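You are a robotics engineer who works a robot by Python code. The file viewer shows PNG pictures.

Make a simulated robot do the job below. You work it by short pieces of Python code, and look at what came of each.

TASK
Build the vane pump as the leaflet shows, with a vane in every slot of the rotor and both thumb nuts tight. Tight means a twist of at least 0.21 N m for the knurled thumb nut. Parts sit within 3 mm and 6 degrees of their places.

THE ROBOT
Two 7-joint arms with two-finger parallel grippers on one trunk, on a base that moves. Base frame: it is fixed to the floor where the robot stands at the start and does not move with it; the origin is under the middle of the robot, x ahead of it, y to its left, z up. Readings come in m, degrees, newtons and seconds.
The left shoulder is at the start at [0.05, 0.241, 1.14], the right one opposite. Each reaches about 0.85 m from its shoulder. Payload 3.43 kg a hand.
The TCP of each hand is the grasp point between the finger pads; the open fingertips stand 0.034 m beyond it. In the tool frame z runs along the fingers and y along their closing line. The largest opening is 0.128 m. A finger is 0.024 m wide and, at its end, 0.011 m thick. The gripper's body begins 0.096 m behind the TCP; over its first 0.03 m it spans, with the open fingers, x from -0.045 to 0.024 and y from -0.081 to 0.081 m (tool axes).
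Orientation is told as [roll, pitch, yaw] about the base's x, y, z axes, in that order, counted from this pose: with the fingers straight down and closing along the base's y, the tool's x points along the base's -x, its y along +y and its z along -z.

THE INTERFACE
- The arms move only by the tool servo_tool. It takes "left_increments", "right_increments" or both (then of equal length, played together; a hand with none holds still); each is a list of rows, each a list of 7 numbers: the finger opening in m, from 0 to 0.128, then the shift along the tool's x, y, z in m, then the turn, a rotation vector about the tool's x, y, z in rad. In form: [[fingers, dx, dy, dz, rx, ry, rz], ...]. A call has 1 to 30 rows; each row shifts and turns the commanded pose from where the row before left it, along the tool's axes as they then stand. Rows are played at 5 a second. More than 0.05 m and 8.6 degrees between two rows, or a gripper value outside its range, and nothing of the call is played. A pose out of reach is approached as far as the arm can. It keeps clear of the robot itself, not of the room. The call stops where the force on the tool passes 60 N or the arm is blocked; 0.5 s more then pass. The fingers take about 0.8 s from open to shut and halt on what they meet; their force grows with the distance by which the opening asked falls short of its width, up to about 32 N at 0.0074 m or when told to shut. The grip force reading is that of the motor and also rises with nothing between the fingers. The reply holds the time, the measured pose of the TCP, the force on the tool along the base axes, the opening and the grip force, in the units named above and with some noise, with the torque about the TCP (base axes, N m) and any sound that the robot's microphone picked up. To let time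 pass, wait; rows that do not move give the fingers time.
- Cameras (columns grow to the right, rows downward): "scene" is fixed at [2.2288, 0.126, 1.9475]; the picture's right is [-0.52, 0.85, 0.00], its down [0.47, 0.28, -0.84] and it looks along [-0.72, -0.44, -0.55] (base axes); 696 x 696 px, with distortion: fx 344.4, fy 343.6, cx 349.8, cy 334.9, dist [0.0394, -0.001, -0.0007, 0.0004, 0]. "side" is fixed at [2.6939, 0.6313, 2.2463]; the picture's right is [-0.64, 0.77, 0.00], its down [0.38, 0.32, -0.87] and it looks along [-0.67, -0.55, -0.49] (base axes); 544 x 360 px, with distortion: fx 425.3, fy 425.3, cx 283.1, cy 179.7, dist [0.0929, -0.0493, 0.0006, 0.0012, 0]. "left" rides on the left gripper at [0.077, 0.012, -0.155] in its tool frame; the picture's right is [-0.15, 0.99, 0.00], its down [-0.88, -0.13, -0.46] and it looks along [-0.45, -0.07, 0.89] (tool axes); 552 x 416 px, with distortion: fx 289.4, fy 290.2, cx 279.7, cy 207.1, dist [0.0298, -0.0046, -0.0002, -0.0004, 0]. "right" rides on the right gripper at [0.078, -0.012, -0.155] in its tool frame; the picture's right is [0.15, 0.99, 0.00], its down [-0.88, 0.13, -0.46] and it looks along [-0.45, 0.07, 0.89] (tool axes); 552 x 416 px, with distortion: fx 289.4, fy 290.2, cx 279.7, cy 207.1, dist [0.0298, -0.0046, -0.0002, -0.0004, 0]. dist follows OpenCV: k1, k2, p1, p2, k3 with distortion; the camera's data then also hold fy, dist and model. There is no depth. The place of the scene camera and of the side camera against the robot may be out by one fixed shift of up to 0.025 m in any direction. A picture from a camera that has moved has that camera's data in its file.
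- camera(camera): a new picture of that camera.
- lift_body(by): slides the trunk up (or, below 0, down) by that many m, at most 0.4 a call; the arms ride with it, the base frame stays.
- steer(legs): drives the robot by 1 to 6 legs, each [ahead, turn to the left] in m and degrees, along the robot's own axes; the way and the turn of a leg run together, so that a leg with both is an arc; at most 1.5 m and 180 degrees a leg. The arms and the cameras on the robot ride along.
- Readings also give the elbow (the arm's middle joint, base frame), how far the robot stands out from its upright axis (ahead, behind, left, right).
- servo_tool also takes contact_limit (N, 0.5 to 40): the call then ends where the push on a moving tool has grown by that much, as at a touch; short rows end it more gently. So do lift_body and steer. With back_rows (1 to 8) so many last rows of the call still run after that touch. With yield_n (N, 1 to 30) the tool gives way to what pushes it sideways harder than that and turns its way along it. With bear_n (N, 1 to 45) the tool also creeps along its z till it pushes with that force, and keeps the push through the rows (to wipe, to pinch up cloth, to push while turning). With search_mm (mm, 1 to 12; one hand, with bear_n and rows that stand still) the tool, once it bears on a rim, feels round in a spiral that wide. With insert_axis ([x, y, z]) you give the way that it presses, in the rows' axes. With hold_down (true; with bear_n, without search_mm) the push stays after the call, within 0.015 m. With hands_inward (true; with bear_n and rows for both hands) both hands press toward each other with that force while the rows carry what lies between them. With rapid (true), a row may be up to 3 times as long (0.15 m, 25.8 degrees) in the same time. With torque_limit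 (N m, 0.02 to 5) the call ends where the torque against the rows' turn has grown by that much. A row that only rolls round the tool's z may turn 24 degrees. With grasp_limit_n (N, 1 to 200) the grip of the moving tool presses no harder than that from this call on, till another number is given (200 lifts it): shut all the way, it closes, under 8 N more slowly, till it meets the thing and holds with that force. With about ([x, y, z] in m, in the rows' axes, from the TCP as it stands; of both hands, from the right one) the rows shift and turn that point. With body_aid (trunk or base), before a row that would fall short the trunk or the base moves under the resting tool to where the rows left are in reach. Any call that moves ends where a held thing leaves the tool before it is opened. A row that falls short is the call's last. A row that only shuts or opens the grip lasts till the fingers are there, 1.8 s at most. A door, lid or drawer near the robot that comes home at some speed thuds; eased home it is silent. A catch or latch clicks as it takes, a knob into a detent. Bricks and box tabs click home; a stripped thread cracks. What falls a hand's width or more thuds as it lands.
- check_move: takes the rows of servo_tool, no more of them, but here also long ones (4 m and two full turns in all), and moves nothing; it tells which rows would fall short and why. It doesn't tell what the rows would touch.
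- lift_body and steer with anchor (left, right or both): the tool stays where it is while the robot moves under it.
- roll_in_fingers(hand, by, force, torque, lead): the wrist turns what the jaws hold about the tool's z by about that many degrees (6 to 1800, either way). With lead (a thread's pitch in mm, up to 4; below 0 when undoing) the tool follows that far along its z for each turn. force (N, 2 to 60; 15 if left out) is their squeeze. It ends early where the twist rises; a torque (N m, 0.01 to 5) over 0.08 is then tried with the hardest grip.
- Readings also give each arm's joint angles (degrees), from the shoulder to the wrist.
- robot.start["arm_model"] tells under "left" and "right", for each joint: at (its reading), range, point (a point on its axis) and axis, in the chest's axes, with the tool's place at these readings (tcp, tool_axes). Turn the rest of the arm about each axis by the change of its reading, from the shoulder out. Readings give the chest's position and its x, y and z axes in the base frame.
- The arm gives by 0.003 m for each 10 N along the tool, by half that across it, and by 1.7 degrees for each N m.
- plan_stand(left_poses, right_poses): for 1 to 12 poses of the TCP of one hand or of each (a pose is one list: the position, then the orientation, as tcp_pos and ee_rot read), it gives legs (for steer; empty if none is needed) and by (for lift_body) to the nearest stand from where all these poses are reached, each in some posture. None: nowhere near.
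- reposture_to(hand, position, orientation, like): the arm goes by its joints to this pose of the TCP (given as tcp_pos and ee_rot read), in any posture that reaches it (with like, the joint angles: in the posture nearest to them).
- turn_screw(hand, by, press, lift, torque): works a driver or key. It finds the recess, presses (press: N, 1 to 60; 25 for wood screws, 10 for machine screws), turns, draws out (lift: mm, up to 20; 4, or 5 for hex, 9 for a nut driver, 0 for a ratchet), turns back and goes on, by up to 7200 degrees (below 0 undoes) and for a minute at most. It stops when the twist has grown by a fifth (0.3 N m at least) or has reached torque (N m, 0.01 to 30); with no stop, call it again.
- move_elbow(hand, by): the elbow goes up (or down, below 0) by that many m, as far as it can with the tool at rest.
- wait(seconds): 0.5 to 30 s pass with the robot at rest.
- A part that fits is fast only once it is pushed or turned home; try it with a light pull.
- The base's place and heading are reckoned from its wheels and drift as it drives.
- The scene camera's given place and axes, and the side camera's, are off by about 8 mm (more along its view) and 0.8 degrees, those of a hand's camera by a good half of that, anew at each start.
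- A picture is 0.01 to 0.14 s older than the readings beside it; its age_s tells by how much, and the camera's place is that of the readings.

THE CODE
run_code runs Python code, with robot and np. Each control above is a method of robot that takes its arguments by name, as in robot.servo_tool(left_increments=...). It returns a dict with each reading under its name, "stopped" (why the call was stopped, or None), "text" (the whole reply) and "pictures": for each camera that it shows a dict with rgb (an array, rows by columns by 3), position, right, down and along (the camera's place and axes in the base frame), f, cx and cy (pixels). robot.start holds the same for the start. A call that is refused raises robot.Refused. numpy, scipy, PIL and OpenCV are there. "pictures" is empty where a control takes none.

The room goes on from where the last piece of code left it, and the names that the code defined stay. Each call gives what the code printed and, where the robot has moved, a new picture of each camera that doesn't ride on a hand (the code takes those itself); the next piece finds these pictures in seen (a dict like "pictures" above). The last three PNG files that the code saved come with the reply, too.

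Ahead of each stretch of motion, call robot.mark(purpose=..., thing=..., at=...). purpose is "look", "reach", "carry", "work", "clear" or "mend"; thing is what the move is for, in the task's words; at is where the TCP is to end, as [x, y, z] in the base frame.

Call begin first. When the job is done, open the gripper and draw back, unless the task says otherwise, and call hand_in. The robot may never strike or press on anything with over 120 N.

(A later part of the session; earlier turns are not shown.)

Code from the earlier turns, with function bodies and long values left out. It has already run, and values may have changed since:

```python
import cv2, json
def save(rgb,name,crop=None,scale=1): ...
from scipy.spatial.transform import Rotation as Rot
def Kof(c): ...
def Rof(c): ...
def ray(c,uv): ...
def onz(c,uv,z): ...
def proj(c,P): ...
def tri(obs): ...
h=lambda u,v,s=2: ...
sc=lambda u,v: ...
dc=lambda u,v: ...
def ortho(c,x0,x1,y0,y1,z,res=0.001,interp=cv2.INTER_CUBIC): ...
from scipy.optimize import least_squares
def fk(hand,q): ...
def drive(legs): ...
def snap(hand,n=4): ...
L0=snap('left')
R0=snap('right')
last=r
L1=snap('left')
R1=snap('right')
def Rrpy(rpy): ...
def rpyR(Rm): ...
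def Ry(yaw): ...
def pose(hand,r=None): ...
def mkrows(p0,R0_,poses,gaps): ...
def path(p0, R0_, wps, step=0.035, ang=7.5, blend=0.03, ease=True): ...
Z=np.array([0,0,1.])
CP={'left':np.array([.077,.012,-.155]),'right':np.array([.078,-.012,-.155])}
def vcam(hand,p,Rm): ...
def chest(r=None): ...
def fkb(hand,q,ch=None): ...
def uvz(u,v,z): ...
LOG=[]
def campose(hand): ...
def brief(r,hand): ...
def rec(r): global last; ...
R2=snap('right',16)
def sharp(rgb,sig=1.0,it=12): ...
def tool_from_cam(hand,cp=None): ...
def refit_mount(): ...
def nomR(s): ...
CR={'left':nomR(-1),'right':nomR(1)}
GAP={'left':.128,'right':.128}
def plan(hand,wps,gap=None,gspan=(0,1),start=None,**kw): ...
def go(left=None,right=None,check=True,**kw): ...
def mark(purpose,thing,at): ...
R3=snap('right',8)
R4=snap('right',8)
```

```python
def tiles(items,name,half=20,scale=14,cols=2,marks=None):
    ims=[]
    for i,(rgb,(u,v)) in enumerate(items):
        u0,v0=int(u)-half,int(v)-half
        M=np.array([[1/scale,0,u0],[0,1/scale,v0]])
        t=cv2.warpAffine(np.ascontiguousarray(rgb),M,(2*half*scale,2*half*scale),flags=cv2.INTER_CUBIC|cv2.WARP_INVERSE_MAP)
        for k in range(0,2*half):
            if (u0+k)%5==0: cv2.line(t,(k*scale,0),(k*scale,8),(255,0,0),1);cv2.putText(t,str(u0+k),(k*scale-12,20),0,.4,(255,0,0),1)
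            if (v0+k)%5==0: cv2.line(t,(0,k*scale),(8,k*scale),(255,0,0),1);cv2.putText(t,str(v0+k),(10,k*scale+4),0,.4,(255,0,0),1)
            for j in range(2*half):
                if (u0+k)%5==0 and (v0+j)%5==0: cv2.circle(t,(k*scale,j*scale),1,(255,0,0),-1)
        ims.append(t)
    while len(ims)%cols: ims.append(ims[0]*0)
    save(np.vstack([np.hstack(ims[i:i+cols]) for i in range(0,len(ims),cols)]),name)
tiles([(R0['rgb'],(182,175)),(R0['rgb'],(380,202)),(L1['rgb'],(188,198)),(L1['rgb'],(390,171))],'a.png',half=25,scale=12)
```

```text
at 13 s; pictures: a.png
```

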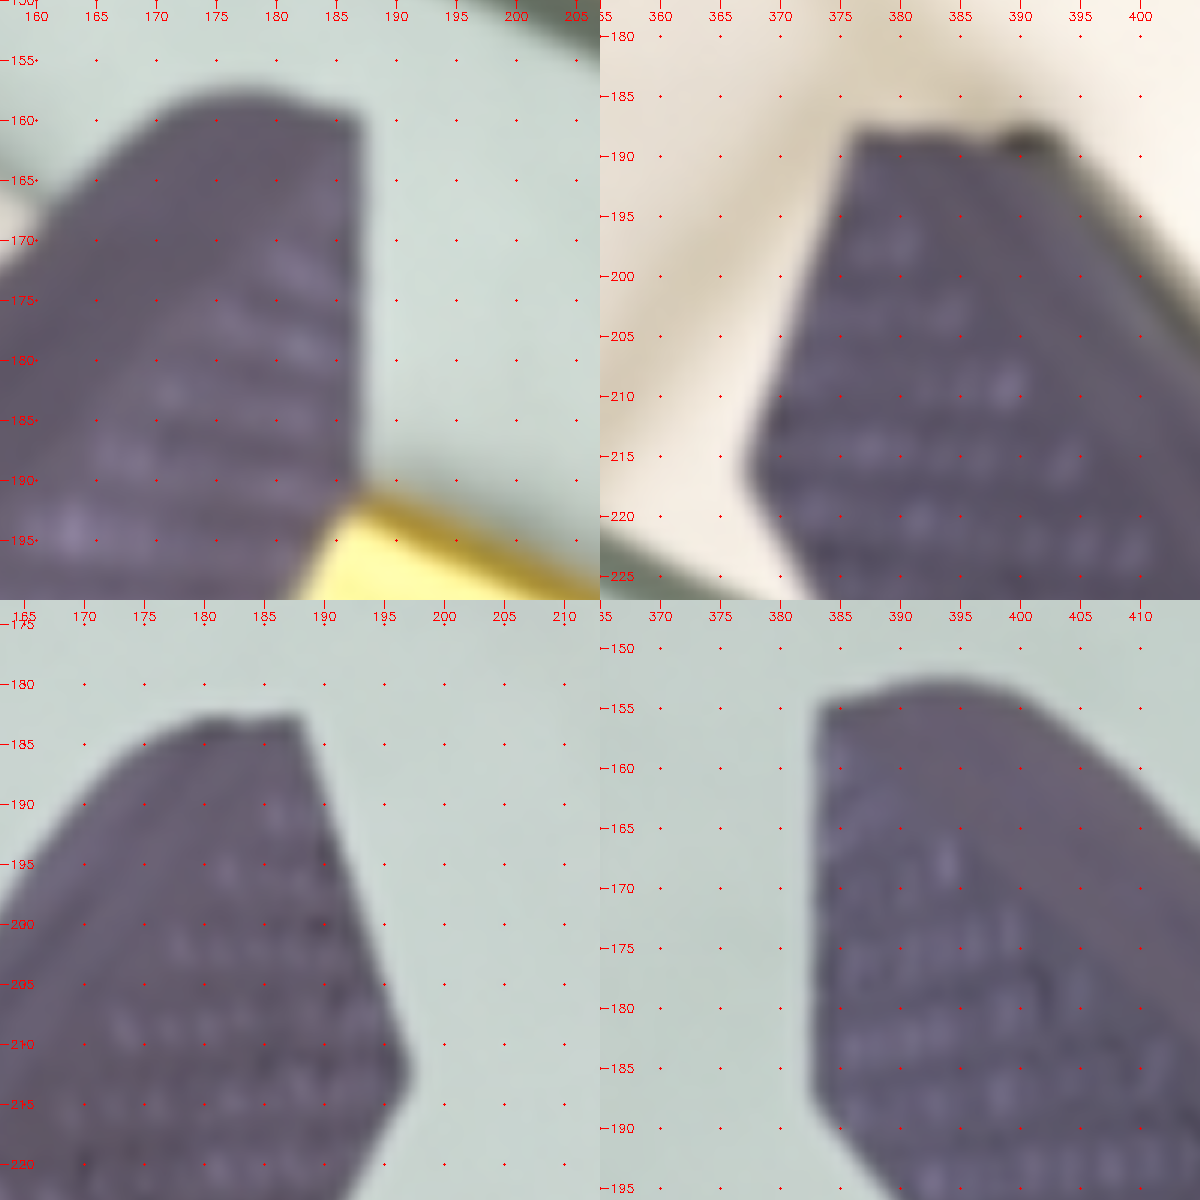

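```python
from scipy.ndimage import map_coordinates, gaussian_filter1d
CAL={'left':np.zeros(6),'right':np.zeros(6)}
VIEWS={'L1':('left',L1),'R1':('right',R1),'R2':('right',R2),'R3':('right',R3),'R4':('right',R4)}
DV={}
def vtool(name):
    hand,c=VIEWS[name];return tool_from_cam(hand,(np.array(c['position']),Rof(c)))
def camat(hand,p,Rm,cal=None,base=None):
    k=CAL[hand] if cal is None else cal
    c=dict(base or (R1 if hand=='right' else L1));M=Rm@Rot.from_rotvec(k[3:]).as_matrix()@CR[hand]
    c.update(position=p+Rm@(CP[hand]+k[:3]),right=M[:,0],down=M[:,1],along=M[:,2]);return c
def C(name):
    hand,c=VIEWS[name];return camat(hand,*vtool(name),base=c)
def chan(rgb,w):
    return np.asarray(rgb,float)@np.array(w,float)
GR=(.33,.34,.33)
def circ(c,P,r,pol,w=GR,win=None,angs=None,it=3,fixr=False,ret=False):
    # pol=+1: brighter inside
    img=chan(c['rgb'],w);P=np.array(P,float);win=win or min(r*.7,.004)
    a=np.radians(np.arange(0,360,5) if angs is None else np.array(angs,float));D=np.c_[np.cos(a),np.sin(a),0*a]
    for _ in range(it):
        rs=r+np.linspace(-win,win,61)
        uv=proj(c,(P+D[:,None,:]*rs[None,:,None]).reshape(-1,3))
        ins=((uv[:,0]>0)&(uv[:,0]<551)&(uv[:,1]>0)&(uv[:,1]<415)).reshape(len(a),-1).all(1)
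        I=map_coordinates(img,[uv[:,1],uv[:,0]],order=3,mode='nearest').reshape(len(a),-1)
        G=-pol*gaussian_filter1d(I,2,axis=1,order=1) if pol else abs(gaussian_filter1d(I,2,axis=1,order=1))
        j=G.argmax(1);s=G.max(1);ok=ins&(j>1)&(j<59)
        ok&=s>.35*np.median(s[ok])
        E=(P+D*rs[j][:,None])[ok,:2]
        f=least_squares(lambda x:(np.linalg.norm(E-x[:2],axis=1)-(r if fixr else x[2]))*1000,np.r_[P[:2],r],loss='cauchy',f_scale=.2,x_scale=.001)
        P[:2]=f.x[:2];r=r if fixr else f.x[2]
    if ret: return P,r,np.median(abs(f.fun)),E
    return P,r,np.median(abs(f.fun))
RB=(1,0,-1)
FE={'hole':([.7049,-.0089,.858],.0055,-1,GR),'top':([.7049,-.0089,.858],.054,1,RB),
 's1':([.6205,-.0546,.816],.006,1,GR),'s2':([.666,.0788,.816],.006,1,GR),'s3':([.790,.0366,.816],.006,1,GR),'s4':([.7438,-.0967,.816],.006,1,GR),
 'nut1':([.6703,-.2593,.825],.0048,1,(1,0,0)),'shaft':([.6717,-.1416,.908],.004,1,(0,0,1)),'rotor':([.7496,.2438,.84],.006,-1,GR),'rh':([.7328,.1947,.84],.004,-1,GR),'rh2':([.7605,.1422,.84],.004,-1,GR),
 't1':([.86,-.15,.85],.003,-1,(0,0,1)),'t2':([.85,-.18,.85],.003,-1,(0,0,1)),'t3':([.89,-.16,.85],.003,-1,(0,0,1)),'t4':([.88,-.19,.85],.003,-1,(0,0,1))}
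PT={k:np.array(v[0]) for k,v in FE.items()}
seed={'L1':dict(hole=(150,139),top=(150,139),s1=(40,11),s2=(279,22),s3=(317,243),s4=(113,236),rotor=(577,81),rh=(491,78),rh2=(429,155),t1=(62,408),t2=(16,402),t3=(74,453),t4=(30,448)),
'R1':dict(hole=(656,362),top=(656,362),s1=(601,247),s2=(753,301),s3=(690,427),s4=(552,384),rotor=(934,400),rh=(883,383),rh2=(816,411),nut1=(361,308),shaft=(489,343),t1=(454,489),t2=(421,478),t3=(441,515),t4=(410,504)),
'R3':dict(hole=(1007,509),top=(1007,509),s1=(899,363),nut1=(577,489)),
'R4':dict(hole=(839,325),top=(839,325),s1=(713,151),s2=(986,195),s3=(881,423),nut1=(345,324),shaft=(560,341),t1=(529,571),t2=(481,561))}
OBS={}
def observe(v,names,seeds=None,quiet=False):
    c=C(v)
    for k in names:
        P=onz(c,h(*seeds[k]),PT[k][2]) if seeds and k in seeds else PT[k]
        try: Q,r_,e=circ(c,P,*FE[k][1:])
        except Exception as ex: print(v,k,'fail');continue
        OBS[(v,k)]=proj(c,Q)[0]
        if not quiet: print(v,k,'r %.2f e %.2f'%(r_*1e3,e),'d',((Q-P)[:2]*1e3).round(2))
for v,s in seed.items(): observe(v,s.keys(),s)
FO=[('right',.128,1,-1,(187.5,159.3)),('right',.128,-1,-1,(187.2,191.5)),('right',.128,1,1,(375.7,187.3)),('right',.128,-1,1,(366.9,216.3)),
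('right',.036,1,-1,(256.3,169.5)),('right',.036,1,1,(311.1,178.1)),('right',.036,-1,1,(304.7,206.5)),
('left',.128,1,-1,(188.3,182.3)),('left',.128,-1,-1,(197.5,212.6)),('left',.128,1,1,(383.0,154.4)),('left',.128,-1,1,(382.5,187.5))]
def ba(verbose=True):
    names=sorted({k for v,k in OBS if k!='top'});vs=sorted({v for v,k in OBS});TP={v:vtool(v) for v in vs}
    byv={v:[k for vv,k in OBS if vv==v] for v in vs};ix={k:i for i,k in enumerate(names)};ix['top']=ix['hole']
    P0=np.array([PT[k] for k in names])
    def res(x,det=False):
        cal={'left':x[:6],'right':x[6:12]};w,e,tz=x[12:15];P=x[15:].reshape(-1,3);o=[];d={}
        for v in vs:
            c=camat(VIEWS[v][0],*TP[v],cal=cal[VIEWS[v][0]]);rr=proj(c,P[[ix[k] for k in byv[v]]])-np.array([OBS[(v,k)] for k in byv[v]]);o.append(rr.ravel()/.2);d[v]=' '.join('%s(%.1f,%.1f)'%(k,*q) for k,q in zip(byv[v],rr))
        fr=[proj(camat(hd,np.zeros(3),np.eye(3),cal=cal[hd]),[sx*w,sy*(g_/2+e),tz])[0]-uv for hd,g_,sx,sy,uv in FO];o.append(np.ravel(fr)/.4);d['f']=np.round(fr,1).tolist()
        o+=[x[:3]/.004,x[3:6]/.008,x[6:9]/.004,x[9:12]/.008,[(w-.012)/.001,e/.001,(tz-.034)/.0005],(P-P0).ravel()/.02]
        return d if det else np.concatenate(o)
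    s=least_squares(res,np.r_[CAL['left'],CAL['right'],.012,0,.034,P0.ravel()],loss='soft_l1',f_scale=1.5,x_scale=.001)
    x=s.x;CAL['left']=x[:6];CAL['right']=x[6:12];sd=np.sqrt(np.diag(np.linalg.inv(s.jac.T@s.jac)))
    for k in ix: PT[k]=x[15:].reshape(-1,3)[ix[k]].copy()
    print('L',(x[:6]*1e3).round(1),(sd[:6]*1e3).round(1));print('R',(x[6:12]*1e3).round(1),(sd[6:12]*1e3).round(1),x[12:15],'cost',round(s.cost,1))
    if verbose:
        for k,v in res(x,True).items(): print(k,v)
    print({k:PT[k].round(4).tolist() for k in names})
ba()
```

```text
L1 hole r 6.41 e 0.13 d [ 0.18 -0.28]
L1 top r 53.03 e 0.14 d [0.42 0.24]
L1 s1 r 6.36 e 0.12 d [-0.3   0.72]
L1 s2 r 6.39 e 0.13 d [ 0.38 -0.2 ]
L1 s3 r 6.53 e 0.15 d [ 0.18 -0.95]
L1 s4 r 6.48 e 0.14 d [0.09 0.78]
L1 rotor r 6.33 e 0.14 d [0.16 0.03]
L1 rh r 3.30 e 0.09 d [0.07 0.25]
L1 rh2 r 4.29 e 0.08 d [-0.16 -0.27]
L1 t1 r 2.89 e 0.14 d [-0.39 -0.02]
L1 t2 r 2.92 e 0.13 d [-0.39 -0.12]
L1 t3 r 2.72 e 0.07 d [-0.11 -0.15]
L1 t4 r 2.78 e 0.21 d [ 0.16 -0.46]
R1 hole r 5.70 e 0.01 d [-0.25 -0.68]
R1 top r 53.10 e 0.30 d [-0.48 -1.07]
R1 s1 r 6.74 e 0.13 d [ 0.47 -0.22]
R1 s2 r 6.46 e 0.20 d [-0.08 -0.92]
R1 s3 r 6.24 e 0.14 d [-0.77 -1.01]
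R1 s4 r 6.39 e 0.15 d [-0.5 -0.6]
R1 rotor r 5.73 e 0.14 d [-0.05 -0.29]
R1 rh r 2.62 e 0.08 d [-0.14 -0.71]
R1 rh2 r 3.34 e 0.11 d [-0.37 -0.41]
R1 nut1 r 6.77 e 0.11 d [ 0.81 -0.09]
R1 shaft r 4.75 e 0.09 d [0.22 0.15]
R1 t1 r 2.73 e 0.09 d [-0.17 -0.77]
R1 t2 r 2.76 e 0.07 d [-1.2   0.92]
R1 t3 r 3.38 e 0.08 d [ 5.18 -3.09]
R1 t4 r 3.14 e 0.10 d [ 4.71 -2.66]
R3 hole r 6.16 e 0.13 d [0.4  0.06]
R3 top r 54.00 e 0.47 d [-1.55  0.31]
R3 s1 r 6.58 e 0.11 d [ 0.11 -0.01]
R3 nut1 r 6.50 e 0.11 d [-0.34  0.5 ]
R4 hole r 6.24 e 0.06 d [ 0.63 -0.03]
R4 top r 52.51 e 0.15 d [ 0.54 -0.29]
R4 s1 r 6.40 e 0.01 d [0.38 0.34]
R4 s2 r 6.30 e 0.13 d [ 0.   -0.07]
R4 s3 r 6.44 e 0.13 d [-0.7  -0.47]
R4 nut1 r 6.10 e 0.11 d [0.18 0.01]
R4 shaft r 4.72 e 0.09 d [0.03 0.04]
R4 t1 r 2.68 e 0.07 d [-0.7  -0.05]
R4 t2 r 2.66 e 0.09 d [-0.89 -0.58]
L [-0.3 -4.8  6.6 -0.3 -2.9  0.8] [0.5 0.4 0.9 1.5 1.9 1.2]
R [ 1.7 -1.7  2.3 -0.6  2.1 -5.9] [0.4 0.2 1.  0.9 0.8 0.8] [0.0116 0.001  0.0338] cost 45.4
L1 hole(0.2,0.1) top(-0.3,-0.0) s1(0.1,-0.1) s2(-0.0,-0.0) s3(-0.0,0.0) s4(0.0,-0.0) rotor(0.0,-0.0) rh(-0.0,0.1) rh2(0.0,-0.0) t1(-0.0,0.0) t2(-0.0,0.1) t3(-0.0,0.0) t4(0.0,-0.1)
R1 hole(0.1,-0.0) top(0.3,0.1) s1(0.0,-0.0) s2(0.3,0.2) s3(0.1,0.3) s4(-0.0,0.0) rotor(-0.0,0.1) rh(0.1,-0.1) rh2(-0.0,0.0) nut1(-0.3,-0.1) shaft(-0.0,-0.3) t1(-0.1,-0.1) t2(-0.1,-0.2) t3(0.0,-0.0) t4(-0.0,0.1)
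R3 hole(0.1,-0.1) top(-0.4,1.2) s1(0.2,0.2) nut1(0.3,-0.4)
R4 hole(-0.1,-0.1) top(0.2,-0.1) s1(-0.5,-0.1) s2(-0.1,-0.0) s3(-0.0,-0.2) nut1(-0.0,0.4) shaft(0.0,0.1) t1(0.1,0.0) t2(0.2,-0.0)
f [[-0.1, 0.2], [-0.1, -0.3], [0.3, -0.2], [-0.5, -0.2], [0.0, 0.2], [0.1, -0.4], [0.0, 1.1], [-0.1, 0.1], [0.2, -0.2], [-0.0, 0.1], [-0.1, -0.1]]
{'hole': [0.7041, -0.0104, 0.8542], 'nut1': [0.6701, -0.2614, 0.8184], 'rh': [0.7311, 0.1926, 0.8369], 'rh2': [0.7584, 0.1401, 0.8369], 'rotor': [0.7476, 0.2412, 0.8374], 's1': [0.6199, -0.056, 0.8106], 's2': [0.6653, 0.0769, 0.8119], 's3': [0.7883, 0.0348, 0.8119], 's4': [0.7431, -0.098, 0.8112], 'shaft': [0.669, -0.1416, 0.9056], 't1': [0.8407, -0.1928, 0.8398], 't2': [0.8268, -0.2214, 0.84], 't3': [0.8769, -0.2102, 0.8399], 't4': [0.8632, -0.2387, 0.8403]}
at 13 s; pictures: none, as the robot has not moved
```

```python
TH=np.radians(-18.87);U=np.array([np.cos(TH),np.sin(TH),0]);V=np.array([-np.sin(TH),np.cos(TH),0]);YB=np.degrees(TH)
def orth(c,P,half,res=.0001,rgb=None,grid=.005,ax=None):
    # bench-aligned: up = +U, right = -V
    A,B=ax or (U,-V)
    n=int(round(half/res));t=np.arange(-n,n)*res
    Q=np.array(P)-t[:,None,None]*A+t[None,:,None]*B
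    st=8;ts=np.arange(-n,n+st,st)*res;Qs=np.array(P)-ts[:,None,None]*A+ts[None,:,None]*B
    uv=proj(c,Qs.reshape(-1,3)).reshape(len(ts),len(ts),2)
    ii=np.arange(2*n)/st;I,J=np.meshgrid(ii,ii,indexing='ij')
    mu=map_coordinates(uv[...,0],[I,J],order=1).astype(np.float32);mv=map_coordinates(uv[...,1],[I,J],order=1).astype(np.float32)
    im=cv2.remap(np.ascontiguousarray(c['rgb'] if rgb is None else rgb),mu,mv,cv2.INTER_CUBIC)
    if grid:
        k=int(half/grid)
        for i in range(-k,k+1):
            for j in range(-k,k+1): cv2.circle(im,(int(round(n+i*grid/res)),int(round(n+j*grid/res))),3 if i==j==0 else 1,(255,0,0),-1)
    return im
VIEWS['L0']=('left',L0);VIEWS['R0']=('right',R0)
cl=C('L0');top0=onz(cl,(657/9-.44,150+1033/9-.44),PT['shaft'][2]);print(top0)
for z in (.803,.82,.825,.83,.85,.855,.86): print(z,(proj(cl,np.r_[top0[:2],z])[0]-[0,150]+.44)*9)
a=orth(C('R4'),np.r_[PT['shaft'][:2],.853],.015,.00005,rgb=sharp(R4['rgb'],.9,25))
b=orth(cl,np.r_[top0[:2],.853],.015,.00005,rgb=sharp(L0['rgb'],.6,10))
c_=orth(C('R4'),np.r_[PT['shaft'][:2],.826],.015,.00005,rgb=sharp(R4['rgb'],.9,25))
d_=orth(C('R1'),np.r_[PT['shaft'][:2],.853],.015,.00005,rgb=sharp(R1['rgb'],.9,15))
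save(np.vstack([np.hstack([a,b]),np.hstack([c_,d_])]),'a.png')
```

```text
[ 0.6658 -0.1431  0.9056]
0.803 [999.537  694.6847]
0.82 [951.8536 741.889 ]
0.825 [937.2477 756.3406]
0.83 [922.3639 771.0635]
0.85 [859.8827 832.8307]
0.855 [843.4815 849.0345]
0.86 [826.7487 865.5616]
at 13 s; pictures: a.png
```

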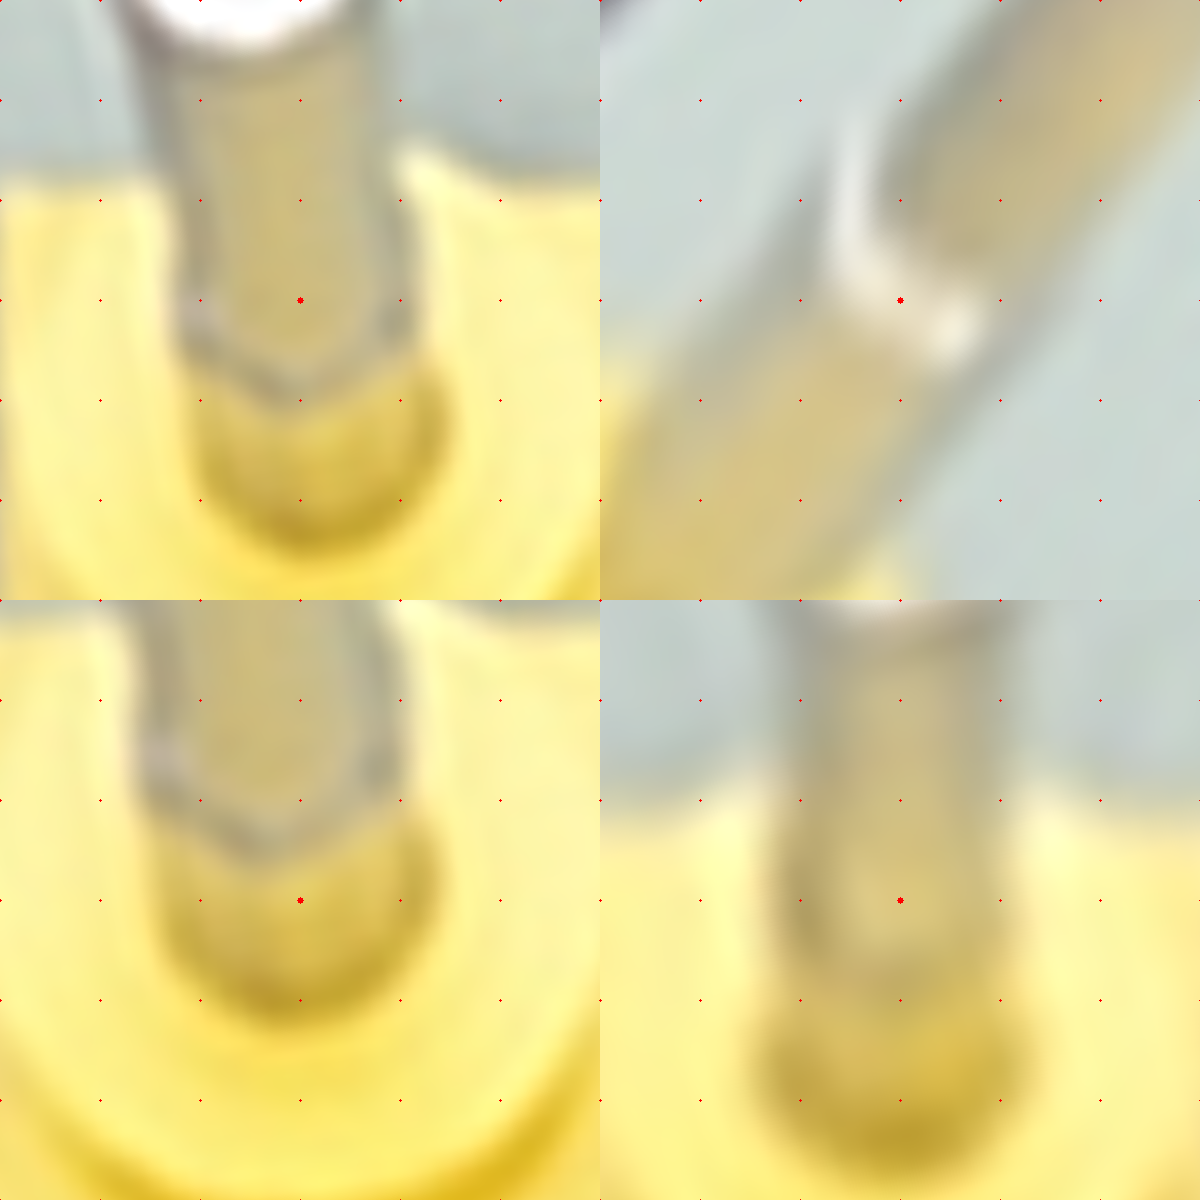

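```python
def hold(g,n=1): return [[g,0,0,0,0,0,0]]*n
def view(hand,n=8):
    nm=hand[0].upper()+str(1+max(int(k[1:]) for k in VIEWS if k[0]==hand[0].upper()))
    VIEWS[nm]=(hand,snap(hand,n));print('view',nm,vtool(nm)[0],rpyR(vtool(nm)[1]).round(2));return nm
pg=np.r_[PT['shaft'][:2],.910]
mark("reach","shaft",pg)
go(right=plan('right',[(pg,Ry(YB))],step=.02)+hold(.036))
v=view('right');save(VIEWS[v][1]['rgb'],'a.png',crop=(200,120,380,260),scale=6)
go(right=hold(0))
v=view('right');save(VIEWS[v][1]['rgb'],'b.png',crop=(200,120,380,260),scale=6)
```

```text
right t 14.7 stop None p [0.6681, -0.1418, 0.9097] rot [0.0, 0.0, -19.0] F [-0.3, -0.7, -0.3] T [-0.01, 0.02, -0.02] gap 0.0358 0.2 q [84.1, 47.2, -82.4, 114.1, -92.3, 94.6, -103.3] el [0.4893, -0.3844, 1.1184] chest 1.1431
   > right joints allow a turn about the tool's z of: [270.0, -60.0]
   camtool [ 0.6672 -0.1423  0.9095] [  0.02  -0.04 -19.12]
view R5 [ 0.6672 -0.1423  0.9095] [  0.02  -0.04 -19.12]
right t 15.5 stop None p [0.668, -0.1418, 0.9096] rot [0.0, 0.0, -19.0] F [0.0, -0.5, 0.3] T [0.0, -0.02, 0.02] gap 0.0101 31.8 q [84.1, 47.2, -82.4, 114.1, -92.3, 94.6, -103.3] el [0.4893, -0.3844, 1.1184] chest 1.1431
   > right joints allow a turn about the tool's z of: [270.0, -60.0]
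   camtool [ 0.6671 -0.1423  0.9094] [ -0.    -0.04 -19.12]
view R6 [ 0.6671 -0.1423  0.9094] [ -0.    -0.04 -19.12]
at 16 s; pictures: scene, side, a.png, b.png
```

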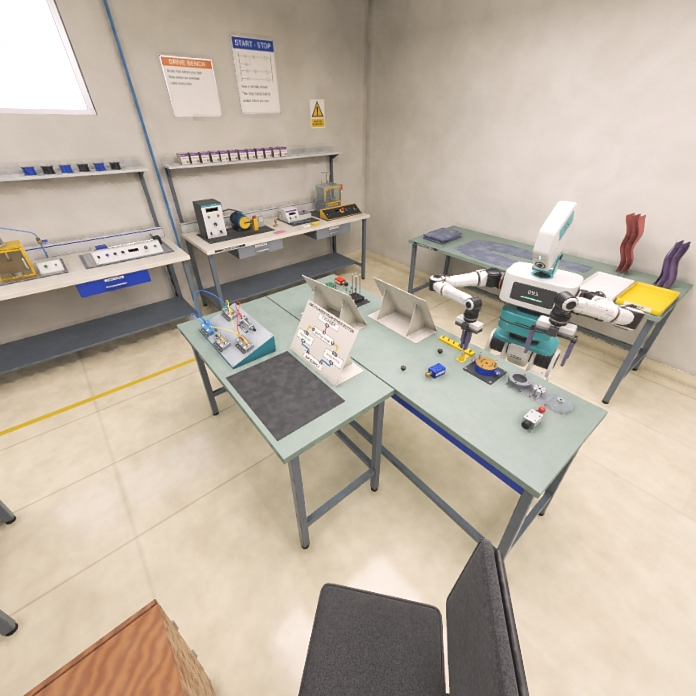

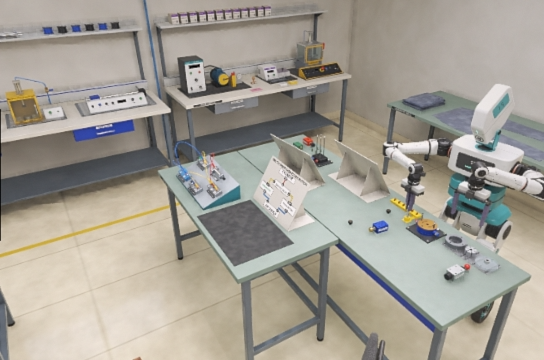

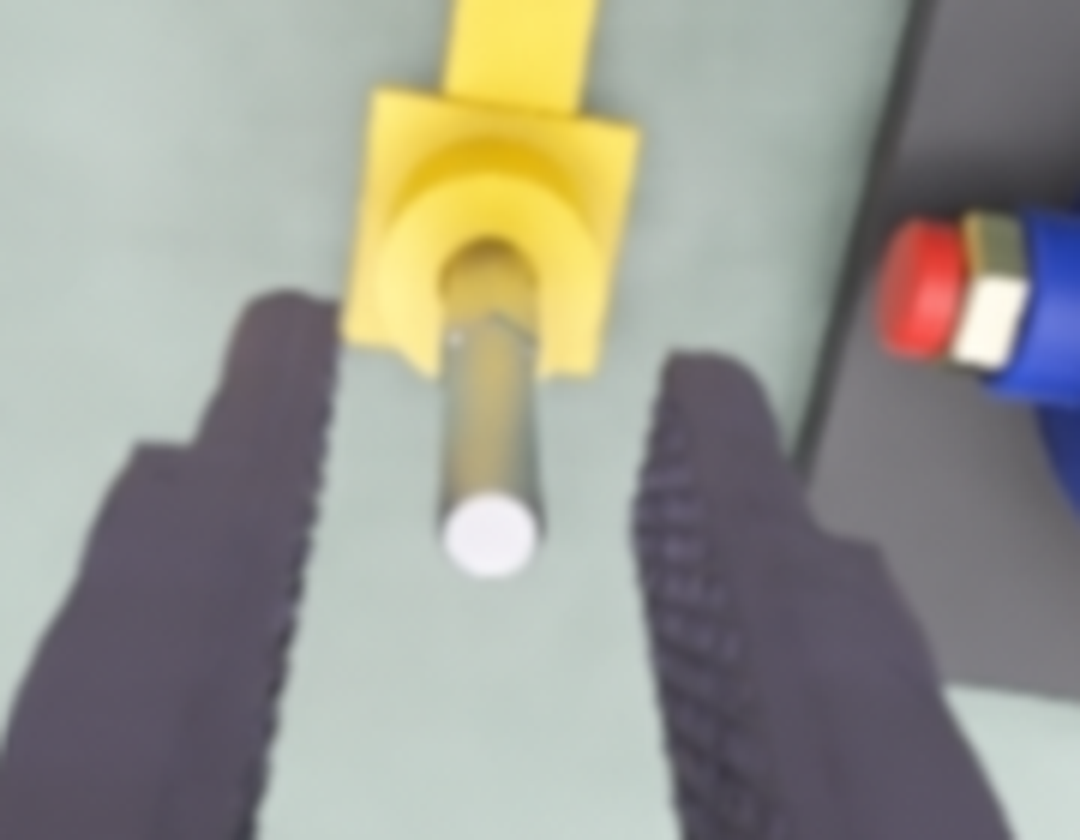

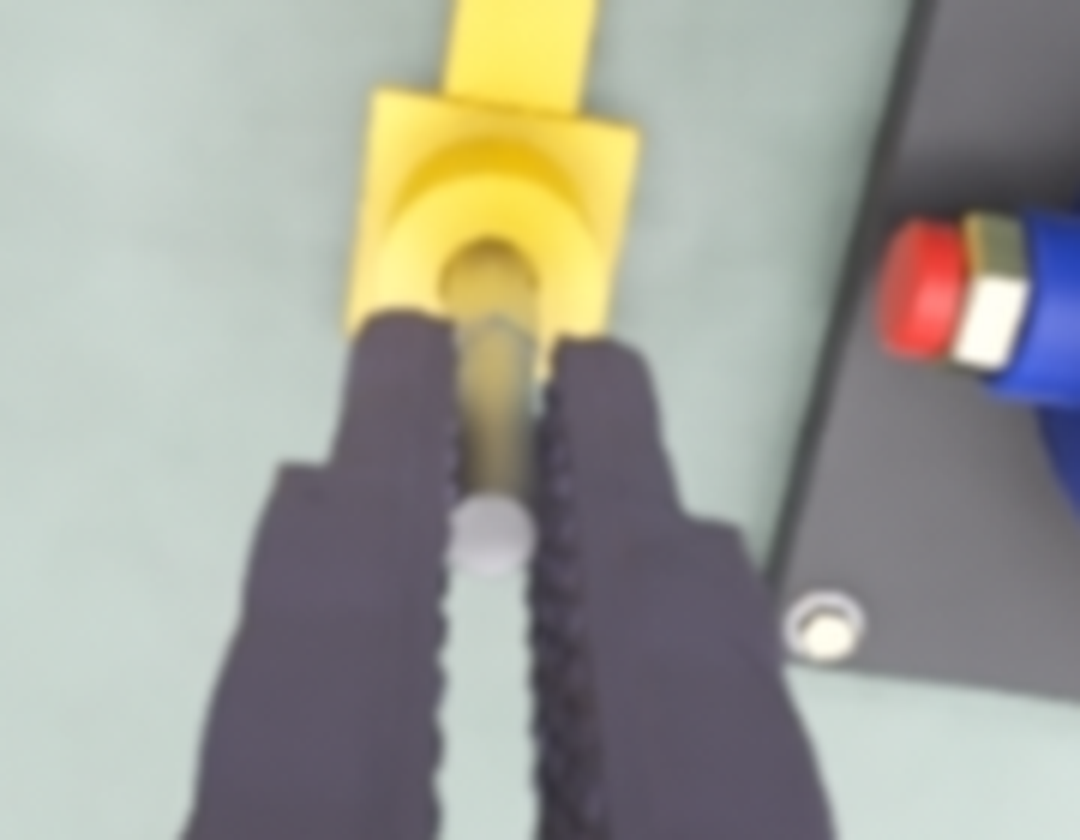

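```python
for k in ('s1','s2','s3','s4'): FE[k]=(FE[k][0],.0064,1,GR)
FE['hole']=(FE['hole'][0],.0062,-1,GR);FE['shaft']=(FE['shaft'][0],.0046,1,(0,0,1));FE['nut1']=(FE['nut1'][0],.006,1,(1,0,0))
del OBS[('R3','top')]
observe('R5',['hole','s1','s2','s3','nut1','shaft']);observe('R6',['s4'])
ba()
a=orth(C('R5'),np.r_[PT['shaft'][:2],.853],.012,.00004,rgb=sharp(VIEWS['R5'][1]['rgb'],.9,30))
b=orth(C('R6'),np.r_[PT['shaft'][:2],.853],.012,.00004,rgb=sharp(VIEWS['R6'][1]['rgb'],.9,30))
save(np.hstack([a,b]),'a.png');save(VIEWS['R6'][1]['rgb'],'r.png',scale=2)
refit_mount()
```

```text
R5 hole r 6.32 e 0.14 d [-1.42 -0.92]
R5 s1 r 6.39 e 0.00 d [-1.3  -0.24]
R5 s2 r 6.40 e 0.13 d [-1.35 -0.86]
R5 s3 r 4.08 e 0.12 d [1.74 1.34]
R5 nut1 r 6.08 e 0.11 d [-1.96 -1.08]
R5 shaft r 4.62 e 0.02 d [-1.97 -0.84]
R6 s4 r 6.52 e 0.09 d [-1.39 -0.92]
L [-1.2 -4.8  6.5 -0.2  1.6  0.8] [0.5 0.4 0.9 1.5 1.8 1.2]
R [ 0.8 -1.3  2.4  2.4  5.8 -7.8] [0.4 0.2 1.  0.7 0.7 0.8] [0.0116 0.0009 0.0338] cost 84.4
L1 hole(0.3,0.1) top(-0.2,0.0) s1(0.1,-0.0) s2(-0.0,-0.1) s3(-0.2,0.1) s4(0.0,-0.1) rotor(0.0,-0.1) rh(-0.0,0.0) rh2(0.0,-0.1) t1(-0.0,0.1) t2(-0.0,0.2) t3(0.0,-0.0) t4(0.0,-0.1)
R1 hole(0.1,0.0) top(0.3,0.1) s1(0.2,-0.1) s2(0.4,0.1) s3(0.4,0.8) s4(-0.2,-0.1) rotor(-0.1,0.1) rh(0.0,-0.0) rh2(-0.1,0.1) nut1(-0.3,-0.2) shaft(0.1,-0.0) t1(0.1,0.1) t2(0.0,-0.0) t3(-0.0,0.0) t4(-0.0,0.1)
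R3 hole(-0.0,0.1) s1(0.3,0.2) nut1(0.1,-0.1)
R4 hole(-0.5,-0.6) top(-0.3,-0.6) s1(-0.7,-0.9) s2(-0.6,-0.7) s3(0.5,0.1) nut1(-0.6,-0.2) shaft(-1.0,0.0) t1(-0.0,-0.1) t2(0.0,-0.1)
R5 hole(0.5,0.6) s1(-0.0,0.3) s2(0.1,0.3) s3(-0.4,-0.9) nut1(0.9,0.9) shaft(0.3,0.0)
R6 s4(0.1,0.1)
f [[0.0, -0.2], [-0.1, -0.7], [0.4, 0.1], [-0.4, 0.0], [0.1, 0.1], [0.1, -0.3], [-0.0, 1.0], [-0.1, 0.2], [0.2, -0.2], [-0.1, 0.2], [-0.1, -0.1]]
{'hole': [0.7032, -0.0109, 0.8533], 'nut1': [0.6689, -0.2616, 0.8193], 'rh': [0.73, 0.1925, 0.8346], 'rh2': [0.7574, 0.1399, 0.835], 'rotor': [0.7466, 0.2415, 0.8347], 's1': [0.6186, -0.0565, 0.8103], 's2': [0.6639, 0.0765, 0.8106], 's3': [0.7873, 0.0348, 0.8121], 's4': [0.742, -0.0988, 0.8098], 'shaft': [0.6721, -0.1431, 0.8959], 't1': [0.8398, -0.1926, 0.8394], 't2': [0.8259, -0.2212, 0.8397], 't3': [0.8761, -0.2103, 0.839], 't4': [0.8624, -0.2388, 0.8395]}
left 6 [ 0.0771  0.0124 -0.1554] [0.0002 0.0005 0.0005] [-0.1465  0.9892 -0.0004 -0.8807 -0.1307 -0.4553 -0.4504 -0.0664  0.8904]
right 6 [ 0.0789 -0.0126 -0.1552] [0.0005 0.0008 0.0005] [ 0.1466  0.9892 -0.0007 -0.8804  0.1301 -0.456  -0.451   0.0674  0.89  ]
at 16 s; pictures: a.png, r.png
```

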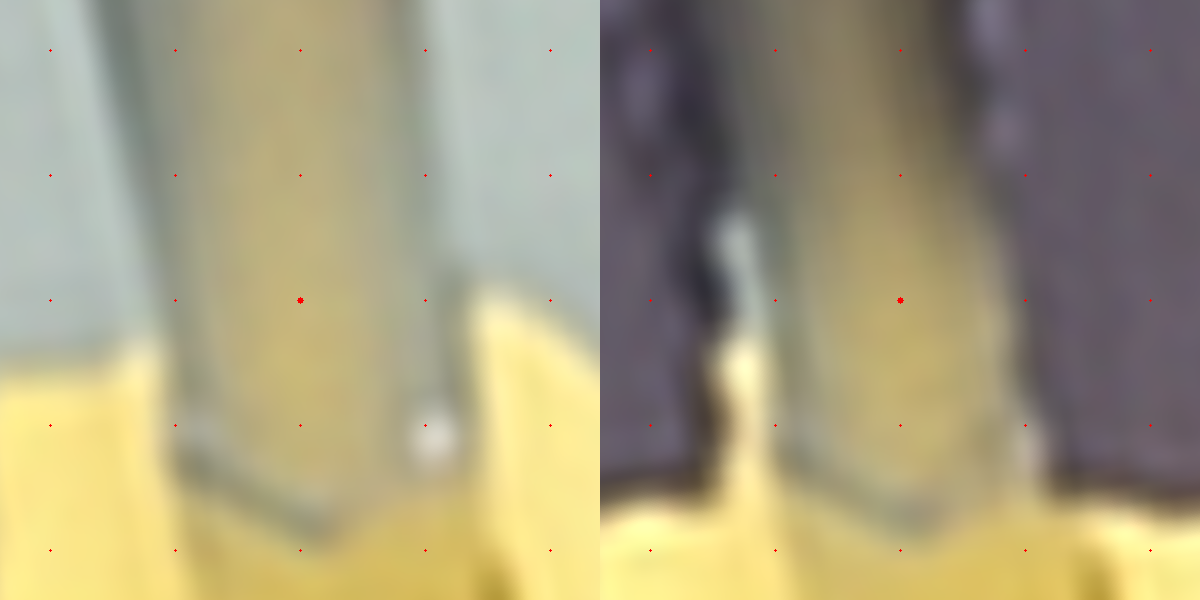

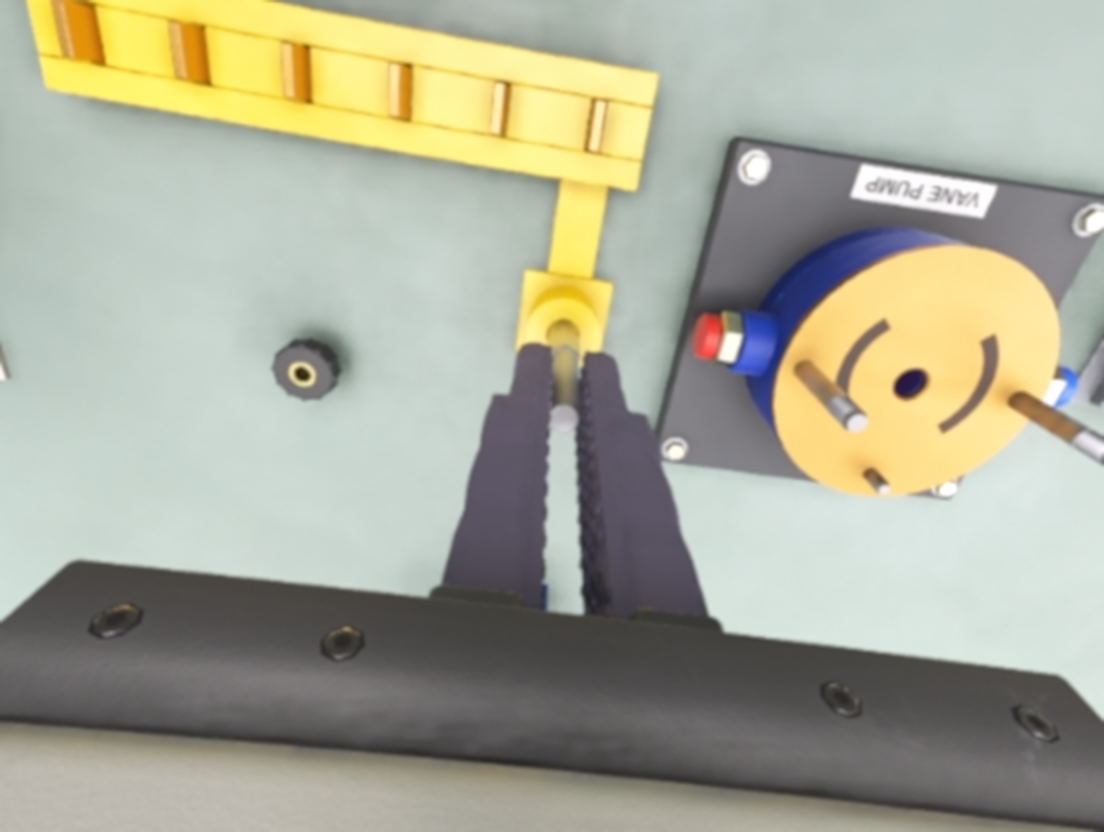

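```python
for r,cp in LOG:
    p,Rm=tool_from_cam('left',cp['left']);print(r['t'],r['left_tcp_pos'],r['left_ee_rot'],p,rpyR(Rm).round(2),r['left_joint angles'],r['chest position'],r['robot x, y, heading'])
v=view('left');observe(v,['hole','s1','s2','s3','s4','rotor','rh','rh2','t1','t2','t3','t4'],quiet=True)
for k in ['hole','s1','s2','s3','s4','rotor','rh','rh2','t1','t2','t3','t4']: print(k,(OBS[(v,k)]-OBS[('L1',k)]).round(2),end=' ')
```

```text
5.1 [0.8363, 0.2072, 1.0902] [0.0, 0.0, -8.7] [0.8357 0.2072 1.0915] [ 0.03  0.08 -8.59] [108.6, 28.9, -85.1, 73.0, -77.9, 107.8, -133.3] [0.2895, 0.108, 1.1403] [0.2879, 0.109, -8.8]
8.8 [0.8366, 0.2051, 1.0913] [0.0, 0.0, -8.7] [0.8362 0.2067 1.0915] [ 0.02  0.1  -8.61] [108.6, 28.9, -85.1, 73.0, -77.9, 107.8, -133.3] [0.2898, 0.1078, 1.1407] [0.2881, 0.109, -8.8]
11.4 [0.8367, 0.205, 1.0912] [0.0, 0.0, -8.7] [0.8369 0.2054 1.0914] [ 0.03 -0.06 -8.68] [108.6, 28.9, -85.1, 73.0, -78.0, 107.9, -133.3] [0.2899, 0.1078, 1.1403] [0.2881, 0.109, -8.8]
13.2 [0.8365, 0.2051, 1.0911] [0.0, 0.0, -8.7] [0.8367 0.2055 1.0912] [ 0.02 -0.04 -8.67] [108.3, 29.1, -85.1, 73.3, -78.1, 107.6, -133.2] [0.2901, 0.1072, 1.1431] [0.2881, 0.109, -8.8]
14.7 [0.8366, 0.2051, 1.0911] [0.0, 0.0, -8.7] [0.8368 0.2055 1.0914] [ 0.02 -0.04 -8.66] [108.4, 29.1, -85.1, 73.3, -78.1, 107.6, -133.2] [0.2902, 0.1072, 1.1431] [0.2881, 0.109, -8.8]
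15.5 [0.8366, 0.205, 1.0911] [0.0, 0.0, -8.7] [0.8368 0.2054 1.0914] [ 0.02 -0.04 -8.67] [108.4, 29.1, -85.1, 73.3, -78.0, 107.6, -133.2] [0.2902, 0.1072, 1.1431] [0.2881, 0.109, -8.8]
view L2 [0.8368 0.2054 1.0914] [ 0.02 -0.04 -8.67]
hole [ 0.37 -0.34] s1 [ 0.11 -0.59] s2 [ 0.23 -0.54] s3 [ 0.32 -0.47] s4 [ 0.19 -0.37] rotor [ 0.56 -0.53] rh [ 0.4  -0.59] rh2 [ 0.38 -0.41] t1 [ 0.23 -0.18] t2 [ 0.23 -0.12] t3 [ 0.37 -0.06] t4 [ 0.25 -0.11]
at 16 s; pictures: none, as the robot has not moved
```

```python
from scipy.sparse import lil_matrix
SAME={'R6':'R5'}
RD2={'L1':LOG[0][0],'R1':LOG[0][0],'R2':LOG[1][0],'R3':LOG[2][0],'R4':LOG[3][0],'R5':LOG[4][0],'R6':LOG[4][0],'L2':LOG[5][0]}
def vraw(name):
    name=SAME.get(name,name)
    hand,c=VIEWS[name];p,Rm=tool_from_cam(hand,(np.array(c['position']),Rof(c)))
    if name in RD2:
        p2,R2_=pose(hand,RD2[name]);p=(p+p2)/2;Rm=Rot.from_matrix(np.array([Rm,R2_])).mean().as_matrix()
    return p,Rm
def vtool(name):
    p,Rm=vraw(name);d=DV.get(SAME.get(name,name),np.zeros(6));return p+d[:3],Rot.from_rotvec(d[3:]).as_matrix()@Rm
def view(hand,n=8,same=None):
    nm=hand[0].upper()+str(1+max(int(k[1:]) for k in VIEWS if k[0]==hand[0].upper()))
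    VIEWS[nm]=(hand,snap(hand,n));RD2[nm]=last
    if same: SAME[nm]=same
    print('view',nm,vtool(nm)[0],rpyR(vtool(nm)[1]).round(2));return nm
def fproj(pc,M,P):
    Q=(P-pc)@M;x=Q[:,0]/Q[:,2];y=Q[:,1]/Q[:,2];r2=x*x+y*y;k=1+.0298*r2-.0046*r2*r2;p1,p2=-.0002,-.0004
    return np.c_[289.4*(x*k+2*p1*x*y+p2*(r2+2*x*x))+279.7,290.2*(y*k+p1*(r2+2*y*y)+2*p2*x*y)+207.1]
rv=lambda r:cv2.Rodrigues(np.array(r,float))[0]
LEVEL=[['s1','s2','s3','s4'],['t1','t2','t3','t4'],['rh','rh2']]
def ba(verbose=True):
    names=sorted({k for v,k in OBS if k!='top'});vs=sorted({v for v,k in OBS},key=lambda s:(s[0],int(s[1:])));TP={v:vraw(v) for v in vs}
    pv=[v for v in vs if v not in SAME];pi={v:pv.index(SAME.get(v,v)) for v in vs}
    byv={v:[k for vv,k in OBS if vv==v] for v in vs};ix={k:i for i,k in enumerate(names)};ix['top']=ix['hole']
    OB={v:np.array([OBS[(v,k)] for k in byv[v]]) for v in vs};IX={v:[ix[k] for k in byv[v]] for v in vs}
    P0=np.array([PT[k] for k in names]);n0=15+6*len(pv)
    def res(x,det=False):
        cal={hd:(CP[hd]+k[:3],rv(k[3:])@CR[hd]) for hd,k in (('left',x[:6]),('right',x[6:12]))};w,e,tz=x[12:15];D=x[15:n0].reshape(-1,6);P=x[n0:].reshape(-1,3);o=[];d={}
        for v in vs:
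            dd=D[pi[v]];Rm=rv(dd[3:])@TP[v][1];cp,cr=cal[VIEWS[v][0]]
            rr=fproj(TP[v][0]+dd[:3]+Rm@cp,Rm@cr,P[IX[v]])-OB[v];o.append(rr.ravel()/.15)
            if det: d[v]=str((dd*1e3).round(1))+' rms %.2f '%rr.std()+' '.join('%s(%.1f,%.1f)'%(k,*q) for k,q in zip(byv[v],rr) if abs(q).max()>.35)
        fr=np.array([fproj(*cal[hd],np.array([[sx*w,sy*(g_/2+e),tz]]))[0]-uv for hd,g_,sx,sy,uv in FO]);o.append(fr.ravel()/.4);d['f']=fr.std().round(2)
        for g_ in LEVEL:
            z=np.array([P[ix[k],2] for k in g_ if k in ix]);o.append((z-z.mean())/.0002)
        o+=[x[:3]/.004,x[3:6]/.008,x[6:9]/.004,x[9:12]/.008,[(w-.012)/.001,e/.001,(tz-.034)/.0005],(P-P0).ravel()/.05,D[:,:3].ravel()/.0006,D[:,3:].ravel()/.0012]
        return d if det else np.concatenate(o)
    x0=np.r_[CAL['left'],CAL['right'],.0116,.001,.034,np.ravel([DV.get(v,np.zeros(6)) for v in pv]),P0.ravel()]
    s=least_squares(res,x0,loss='soft_l1',f_scale=1.5,x_scale=.001,max_nfev=40)
    x=s.x;CAL['left']=x[:6];CAL['right']=x[6:12];sd=np.sqrt(np.diag(np.linalg.inv(s.jac.T@s.jac)))
    for k in ix: PT[k]=x[n0:].reshape(-1,3)[ix[k]].copy()
    for v in pv: DV[v]=x[15:n0].reshape(-1,6)[pi[v]].copy()
    print('L',(x[:6]*1e3).round(1),(sd[:6]*1e3).round(1));print('R',(x[6:12]*1e3).round(1),(sd[6:12]*1e3).round(1),x[12:15],'cost',round(s.cost,1))
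    if verbose:
        for k,v in res(x,True).items():
            if verbose is True or k in verbose: print(k,v)
    print({k:PT[k].round(4).tolist() for k in names})
del OBS[('R5','s3')]
ba()
for v in ('R3','R4','R5'): print(v,vtool(v)[0],rpyR(vtool(v)[1]))
```

```text
L [-1.  -4.5  6.6  0.5  0.9  1.7] [0.5 0.4 0.9 1.9 2.2 1.4]
R [ 1.3 -0.9  2.1  3.   4.7 -4.3] [0.5 0.4 1.  1.8 2.1 1.4] [0.0116 0.001  0.0339] cost 25.5
L1 [ 0.2 -0.7  0.1 -0.4 -0.1 -0.1] rms 0.08 top(-0.4,-0.0)
L2 [-0.3  0.4 -0.3  0.5  0.  -0. ] rms 0.04 
R1 [-0.9  0.4  0.9  1.  -0.2 -0.9] rms 0.09 
R3 [ 0.7  0.4 -0.2 -0.   0.1 -0.5] rms 0.08 
R4 [-0.3 -0.5 -0.  -0.5  0.3  0.5] rms 0.06 
R5 [ 0.6 -0.2 -0.3 -0.3 -0.1  0.8] rms 0.06 
R6 [ 0.6 -0.2 -0.3 -0.3 -0.1  0.8] rms 0.02 
f 0.29
{'hole': [0.7036, -0.0114, 0.8537], 'nut1': [0.6681, -0.261, 0.8212], 'rh': [0.7309, 0.1918, 0.8363], 'rh2': [0.7582, 0.1392, 0.8363], 'rotor': [0.7476, 0.2405, 0.8365], 's1': [0.6192, -0.0566, 0.811], 's2': [0.6646, 0.076, 0.811], 's3': [0.7877, 0.0338, 0.8109], 's4': [0.7423, -0.0989, 0.811], 'shaft': [0.6695, -0.1425, 0.9029], 't1': [0.8397, -0.1938, 0.8395], 't2': [0.8258, -0.2224, 0.8396], 't3': [0.8761, -0.2113, 0.8394], 't4': [0.8624, -0.2402, 0.8395]}
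R3 [ 0.534  -0.2457  0.9881] [ -0.5357   0.1131 -19.029 ]
R4 [ 0.6707 -0.1417  0.9724] [  0.0838  -0.1078 -19.0111]
R5 [ 0.6682 -0.1422  0.9093] [ -0.0047  -0.0303 -19.0117]
at 16 s; pictures: none, as the robot has not moved
```

```python
EST={'left':vtool('L2'),'right':vtool('R6')}
def apply_rows(p,Rm,rows):
    for r_ in rows: p=p+Rm@np.array(r_[1:4]);Rm=Rm@rv(r_[4:7])
    return p,Rm
def reading(hand):
    p,Rm=tool_from_cam(hand,LOG[-1][1][hand]);p2,R2_=pose(hand);return (p+p2)/2,Rot.from_matrix(np.array([Rm,R2_])).mean().as_matrix()
def plan(hand,wps,gap=None,gspan=(0,1),start=None,g0=None,**kw):
    p0,R0_=start or EST[hand]
    ps=path(p0,R0_,wps,**kw);n=len(ps)
    g0=GAP[hand] if g0 is None else g0;g1=g0 if gap is None else gap
    return mkrows(p0,R0_,ps,[g1 if (i+1)/n>gspan[0] else g0 for i in range(n)])
def brief(r,hand):
    print(hand,'t',r['t'],'stop',r['stopped'],'F',r[hand+'_ft_force'],'T',r[hand+'_torque'],'gap',r[hand+'_finger_gap'],r[hand+'_grip_force'],'q',np.round(r[hand+'_joint angles']).astype(int).tolist(),'el',r[hand+'_elbow'],'chest',r['chest position'][2])
def extra(r):
    for l in r['text'].split('\n'):
        if not l.startswith(('t:','left_','right_','trunk','robot x','stands','chest')): print('   >',l)
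def go(left=None,right=None,check=True,**kw):
    a={};n=max(len(x) for x in (left,right) if x)
    for k,x in (('left',left),('right',right)):
        if x: a[k+'_increments']=x+[[x[-1][0],0,0,0,0,0,0]]*(n-len(x))
    if check:
        t=robot.check_move(**a)['text']
        if 'every row' not in t: raise RuntimeError('NOT RUN '+t)
    r=rec(robot.servo_tool(**a,**kw))
    for k,x in (('left',left),('right',right)):
        if x:
            GAP[k]=x[-1][0];brief(r,k);p,Rm=reading(k);pc,Rc=apply_rows(*EST[k],x)
            print('   read',p,rpyR(Rm).round(2),'read-aim mm',((p-pc)*1e3).round(1))
            EST[k]=(p,Rm) if (r['stopped'] or 'bear_n' in kw or 'yield_n' in kw or np.linalg.norm(p-pc)>.003) else (pc,Rc)
    extra(r);return r
def toolpt(hand,P,T=None):
    p,Rm=T or EST[hand];return Rm.T@(np.array(P)-p)
sh=toolpt('right',PT['shaft']);print(sh)
p0,R0_=EST['right'];Rt=Ry(YB-28);pt=PT['hole']-Rt@np.r_[sh[:2],0];pt[2]=.968
mark("carry","shaft",np.r_[pt[:2],.935])
go(right=plan('right',[(p0+Z*.04,R0_),(p0+Z*.122,Ry(YB-5)),(np.r_[pt[:2],1.03],Rt),(pt,Rt)],step=.022,blend=.025)+hold(0))
v=view('right');w=view('left')
save(VIEWS[v][1]['rgb'],'r.png',scale=2);save(VIEWS[w][1]['rgb'],'l.png',crop=(0,0,180,135),scale=6)
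```

```text
[-0.0013  0.0002  0.0064]
right t 19.2 stop None F [0.4, 0.0, -1.2] T [-0.02, -0.01, 0.01] gap 0.0101 32.2 q [100, 22, -91, 99, -80, 92, -65] el [0.5749, -0.2809, 1.1919] chest 1.14
   read [ 0.7044 -0.0109  0.9663] [  0.02   0.03 -46.83] read-aim mm [ 1.8 -0.3 -1.7]
   > right joints allow a turn about the tool's z of: [270.0, -100.0]
view R7 [ 0.7044 -0.0109  0.9663] [  0.02   0.03 -46.83]
view L3 [0.8368 0.2052 1.0912] [ 0.01 -0.02 -8.68]
at 19 s; pictures: scene, side, r.png, l.png
```

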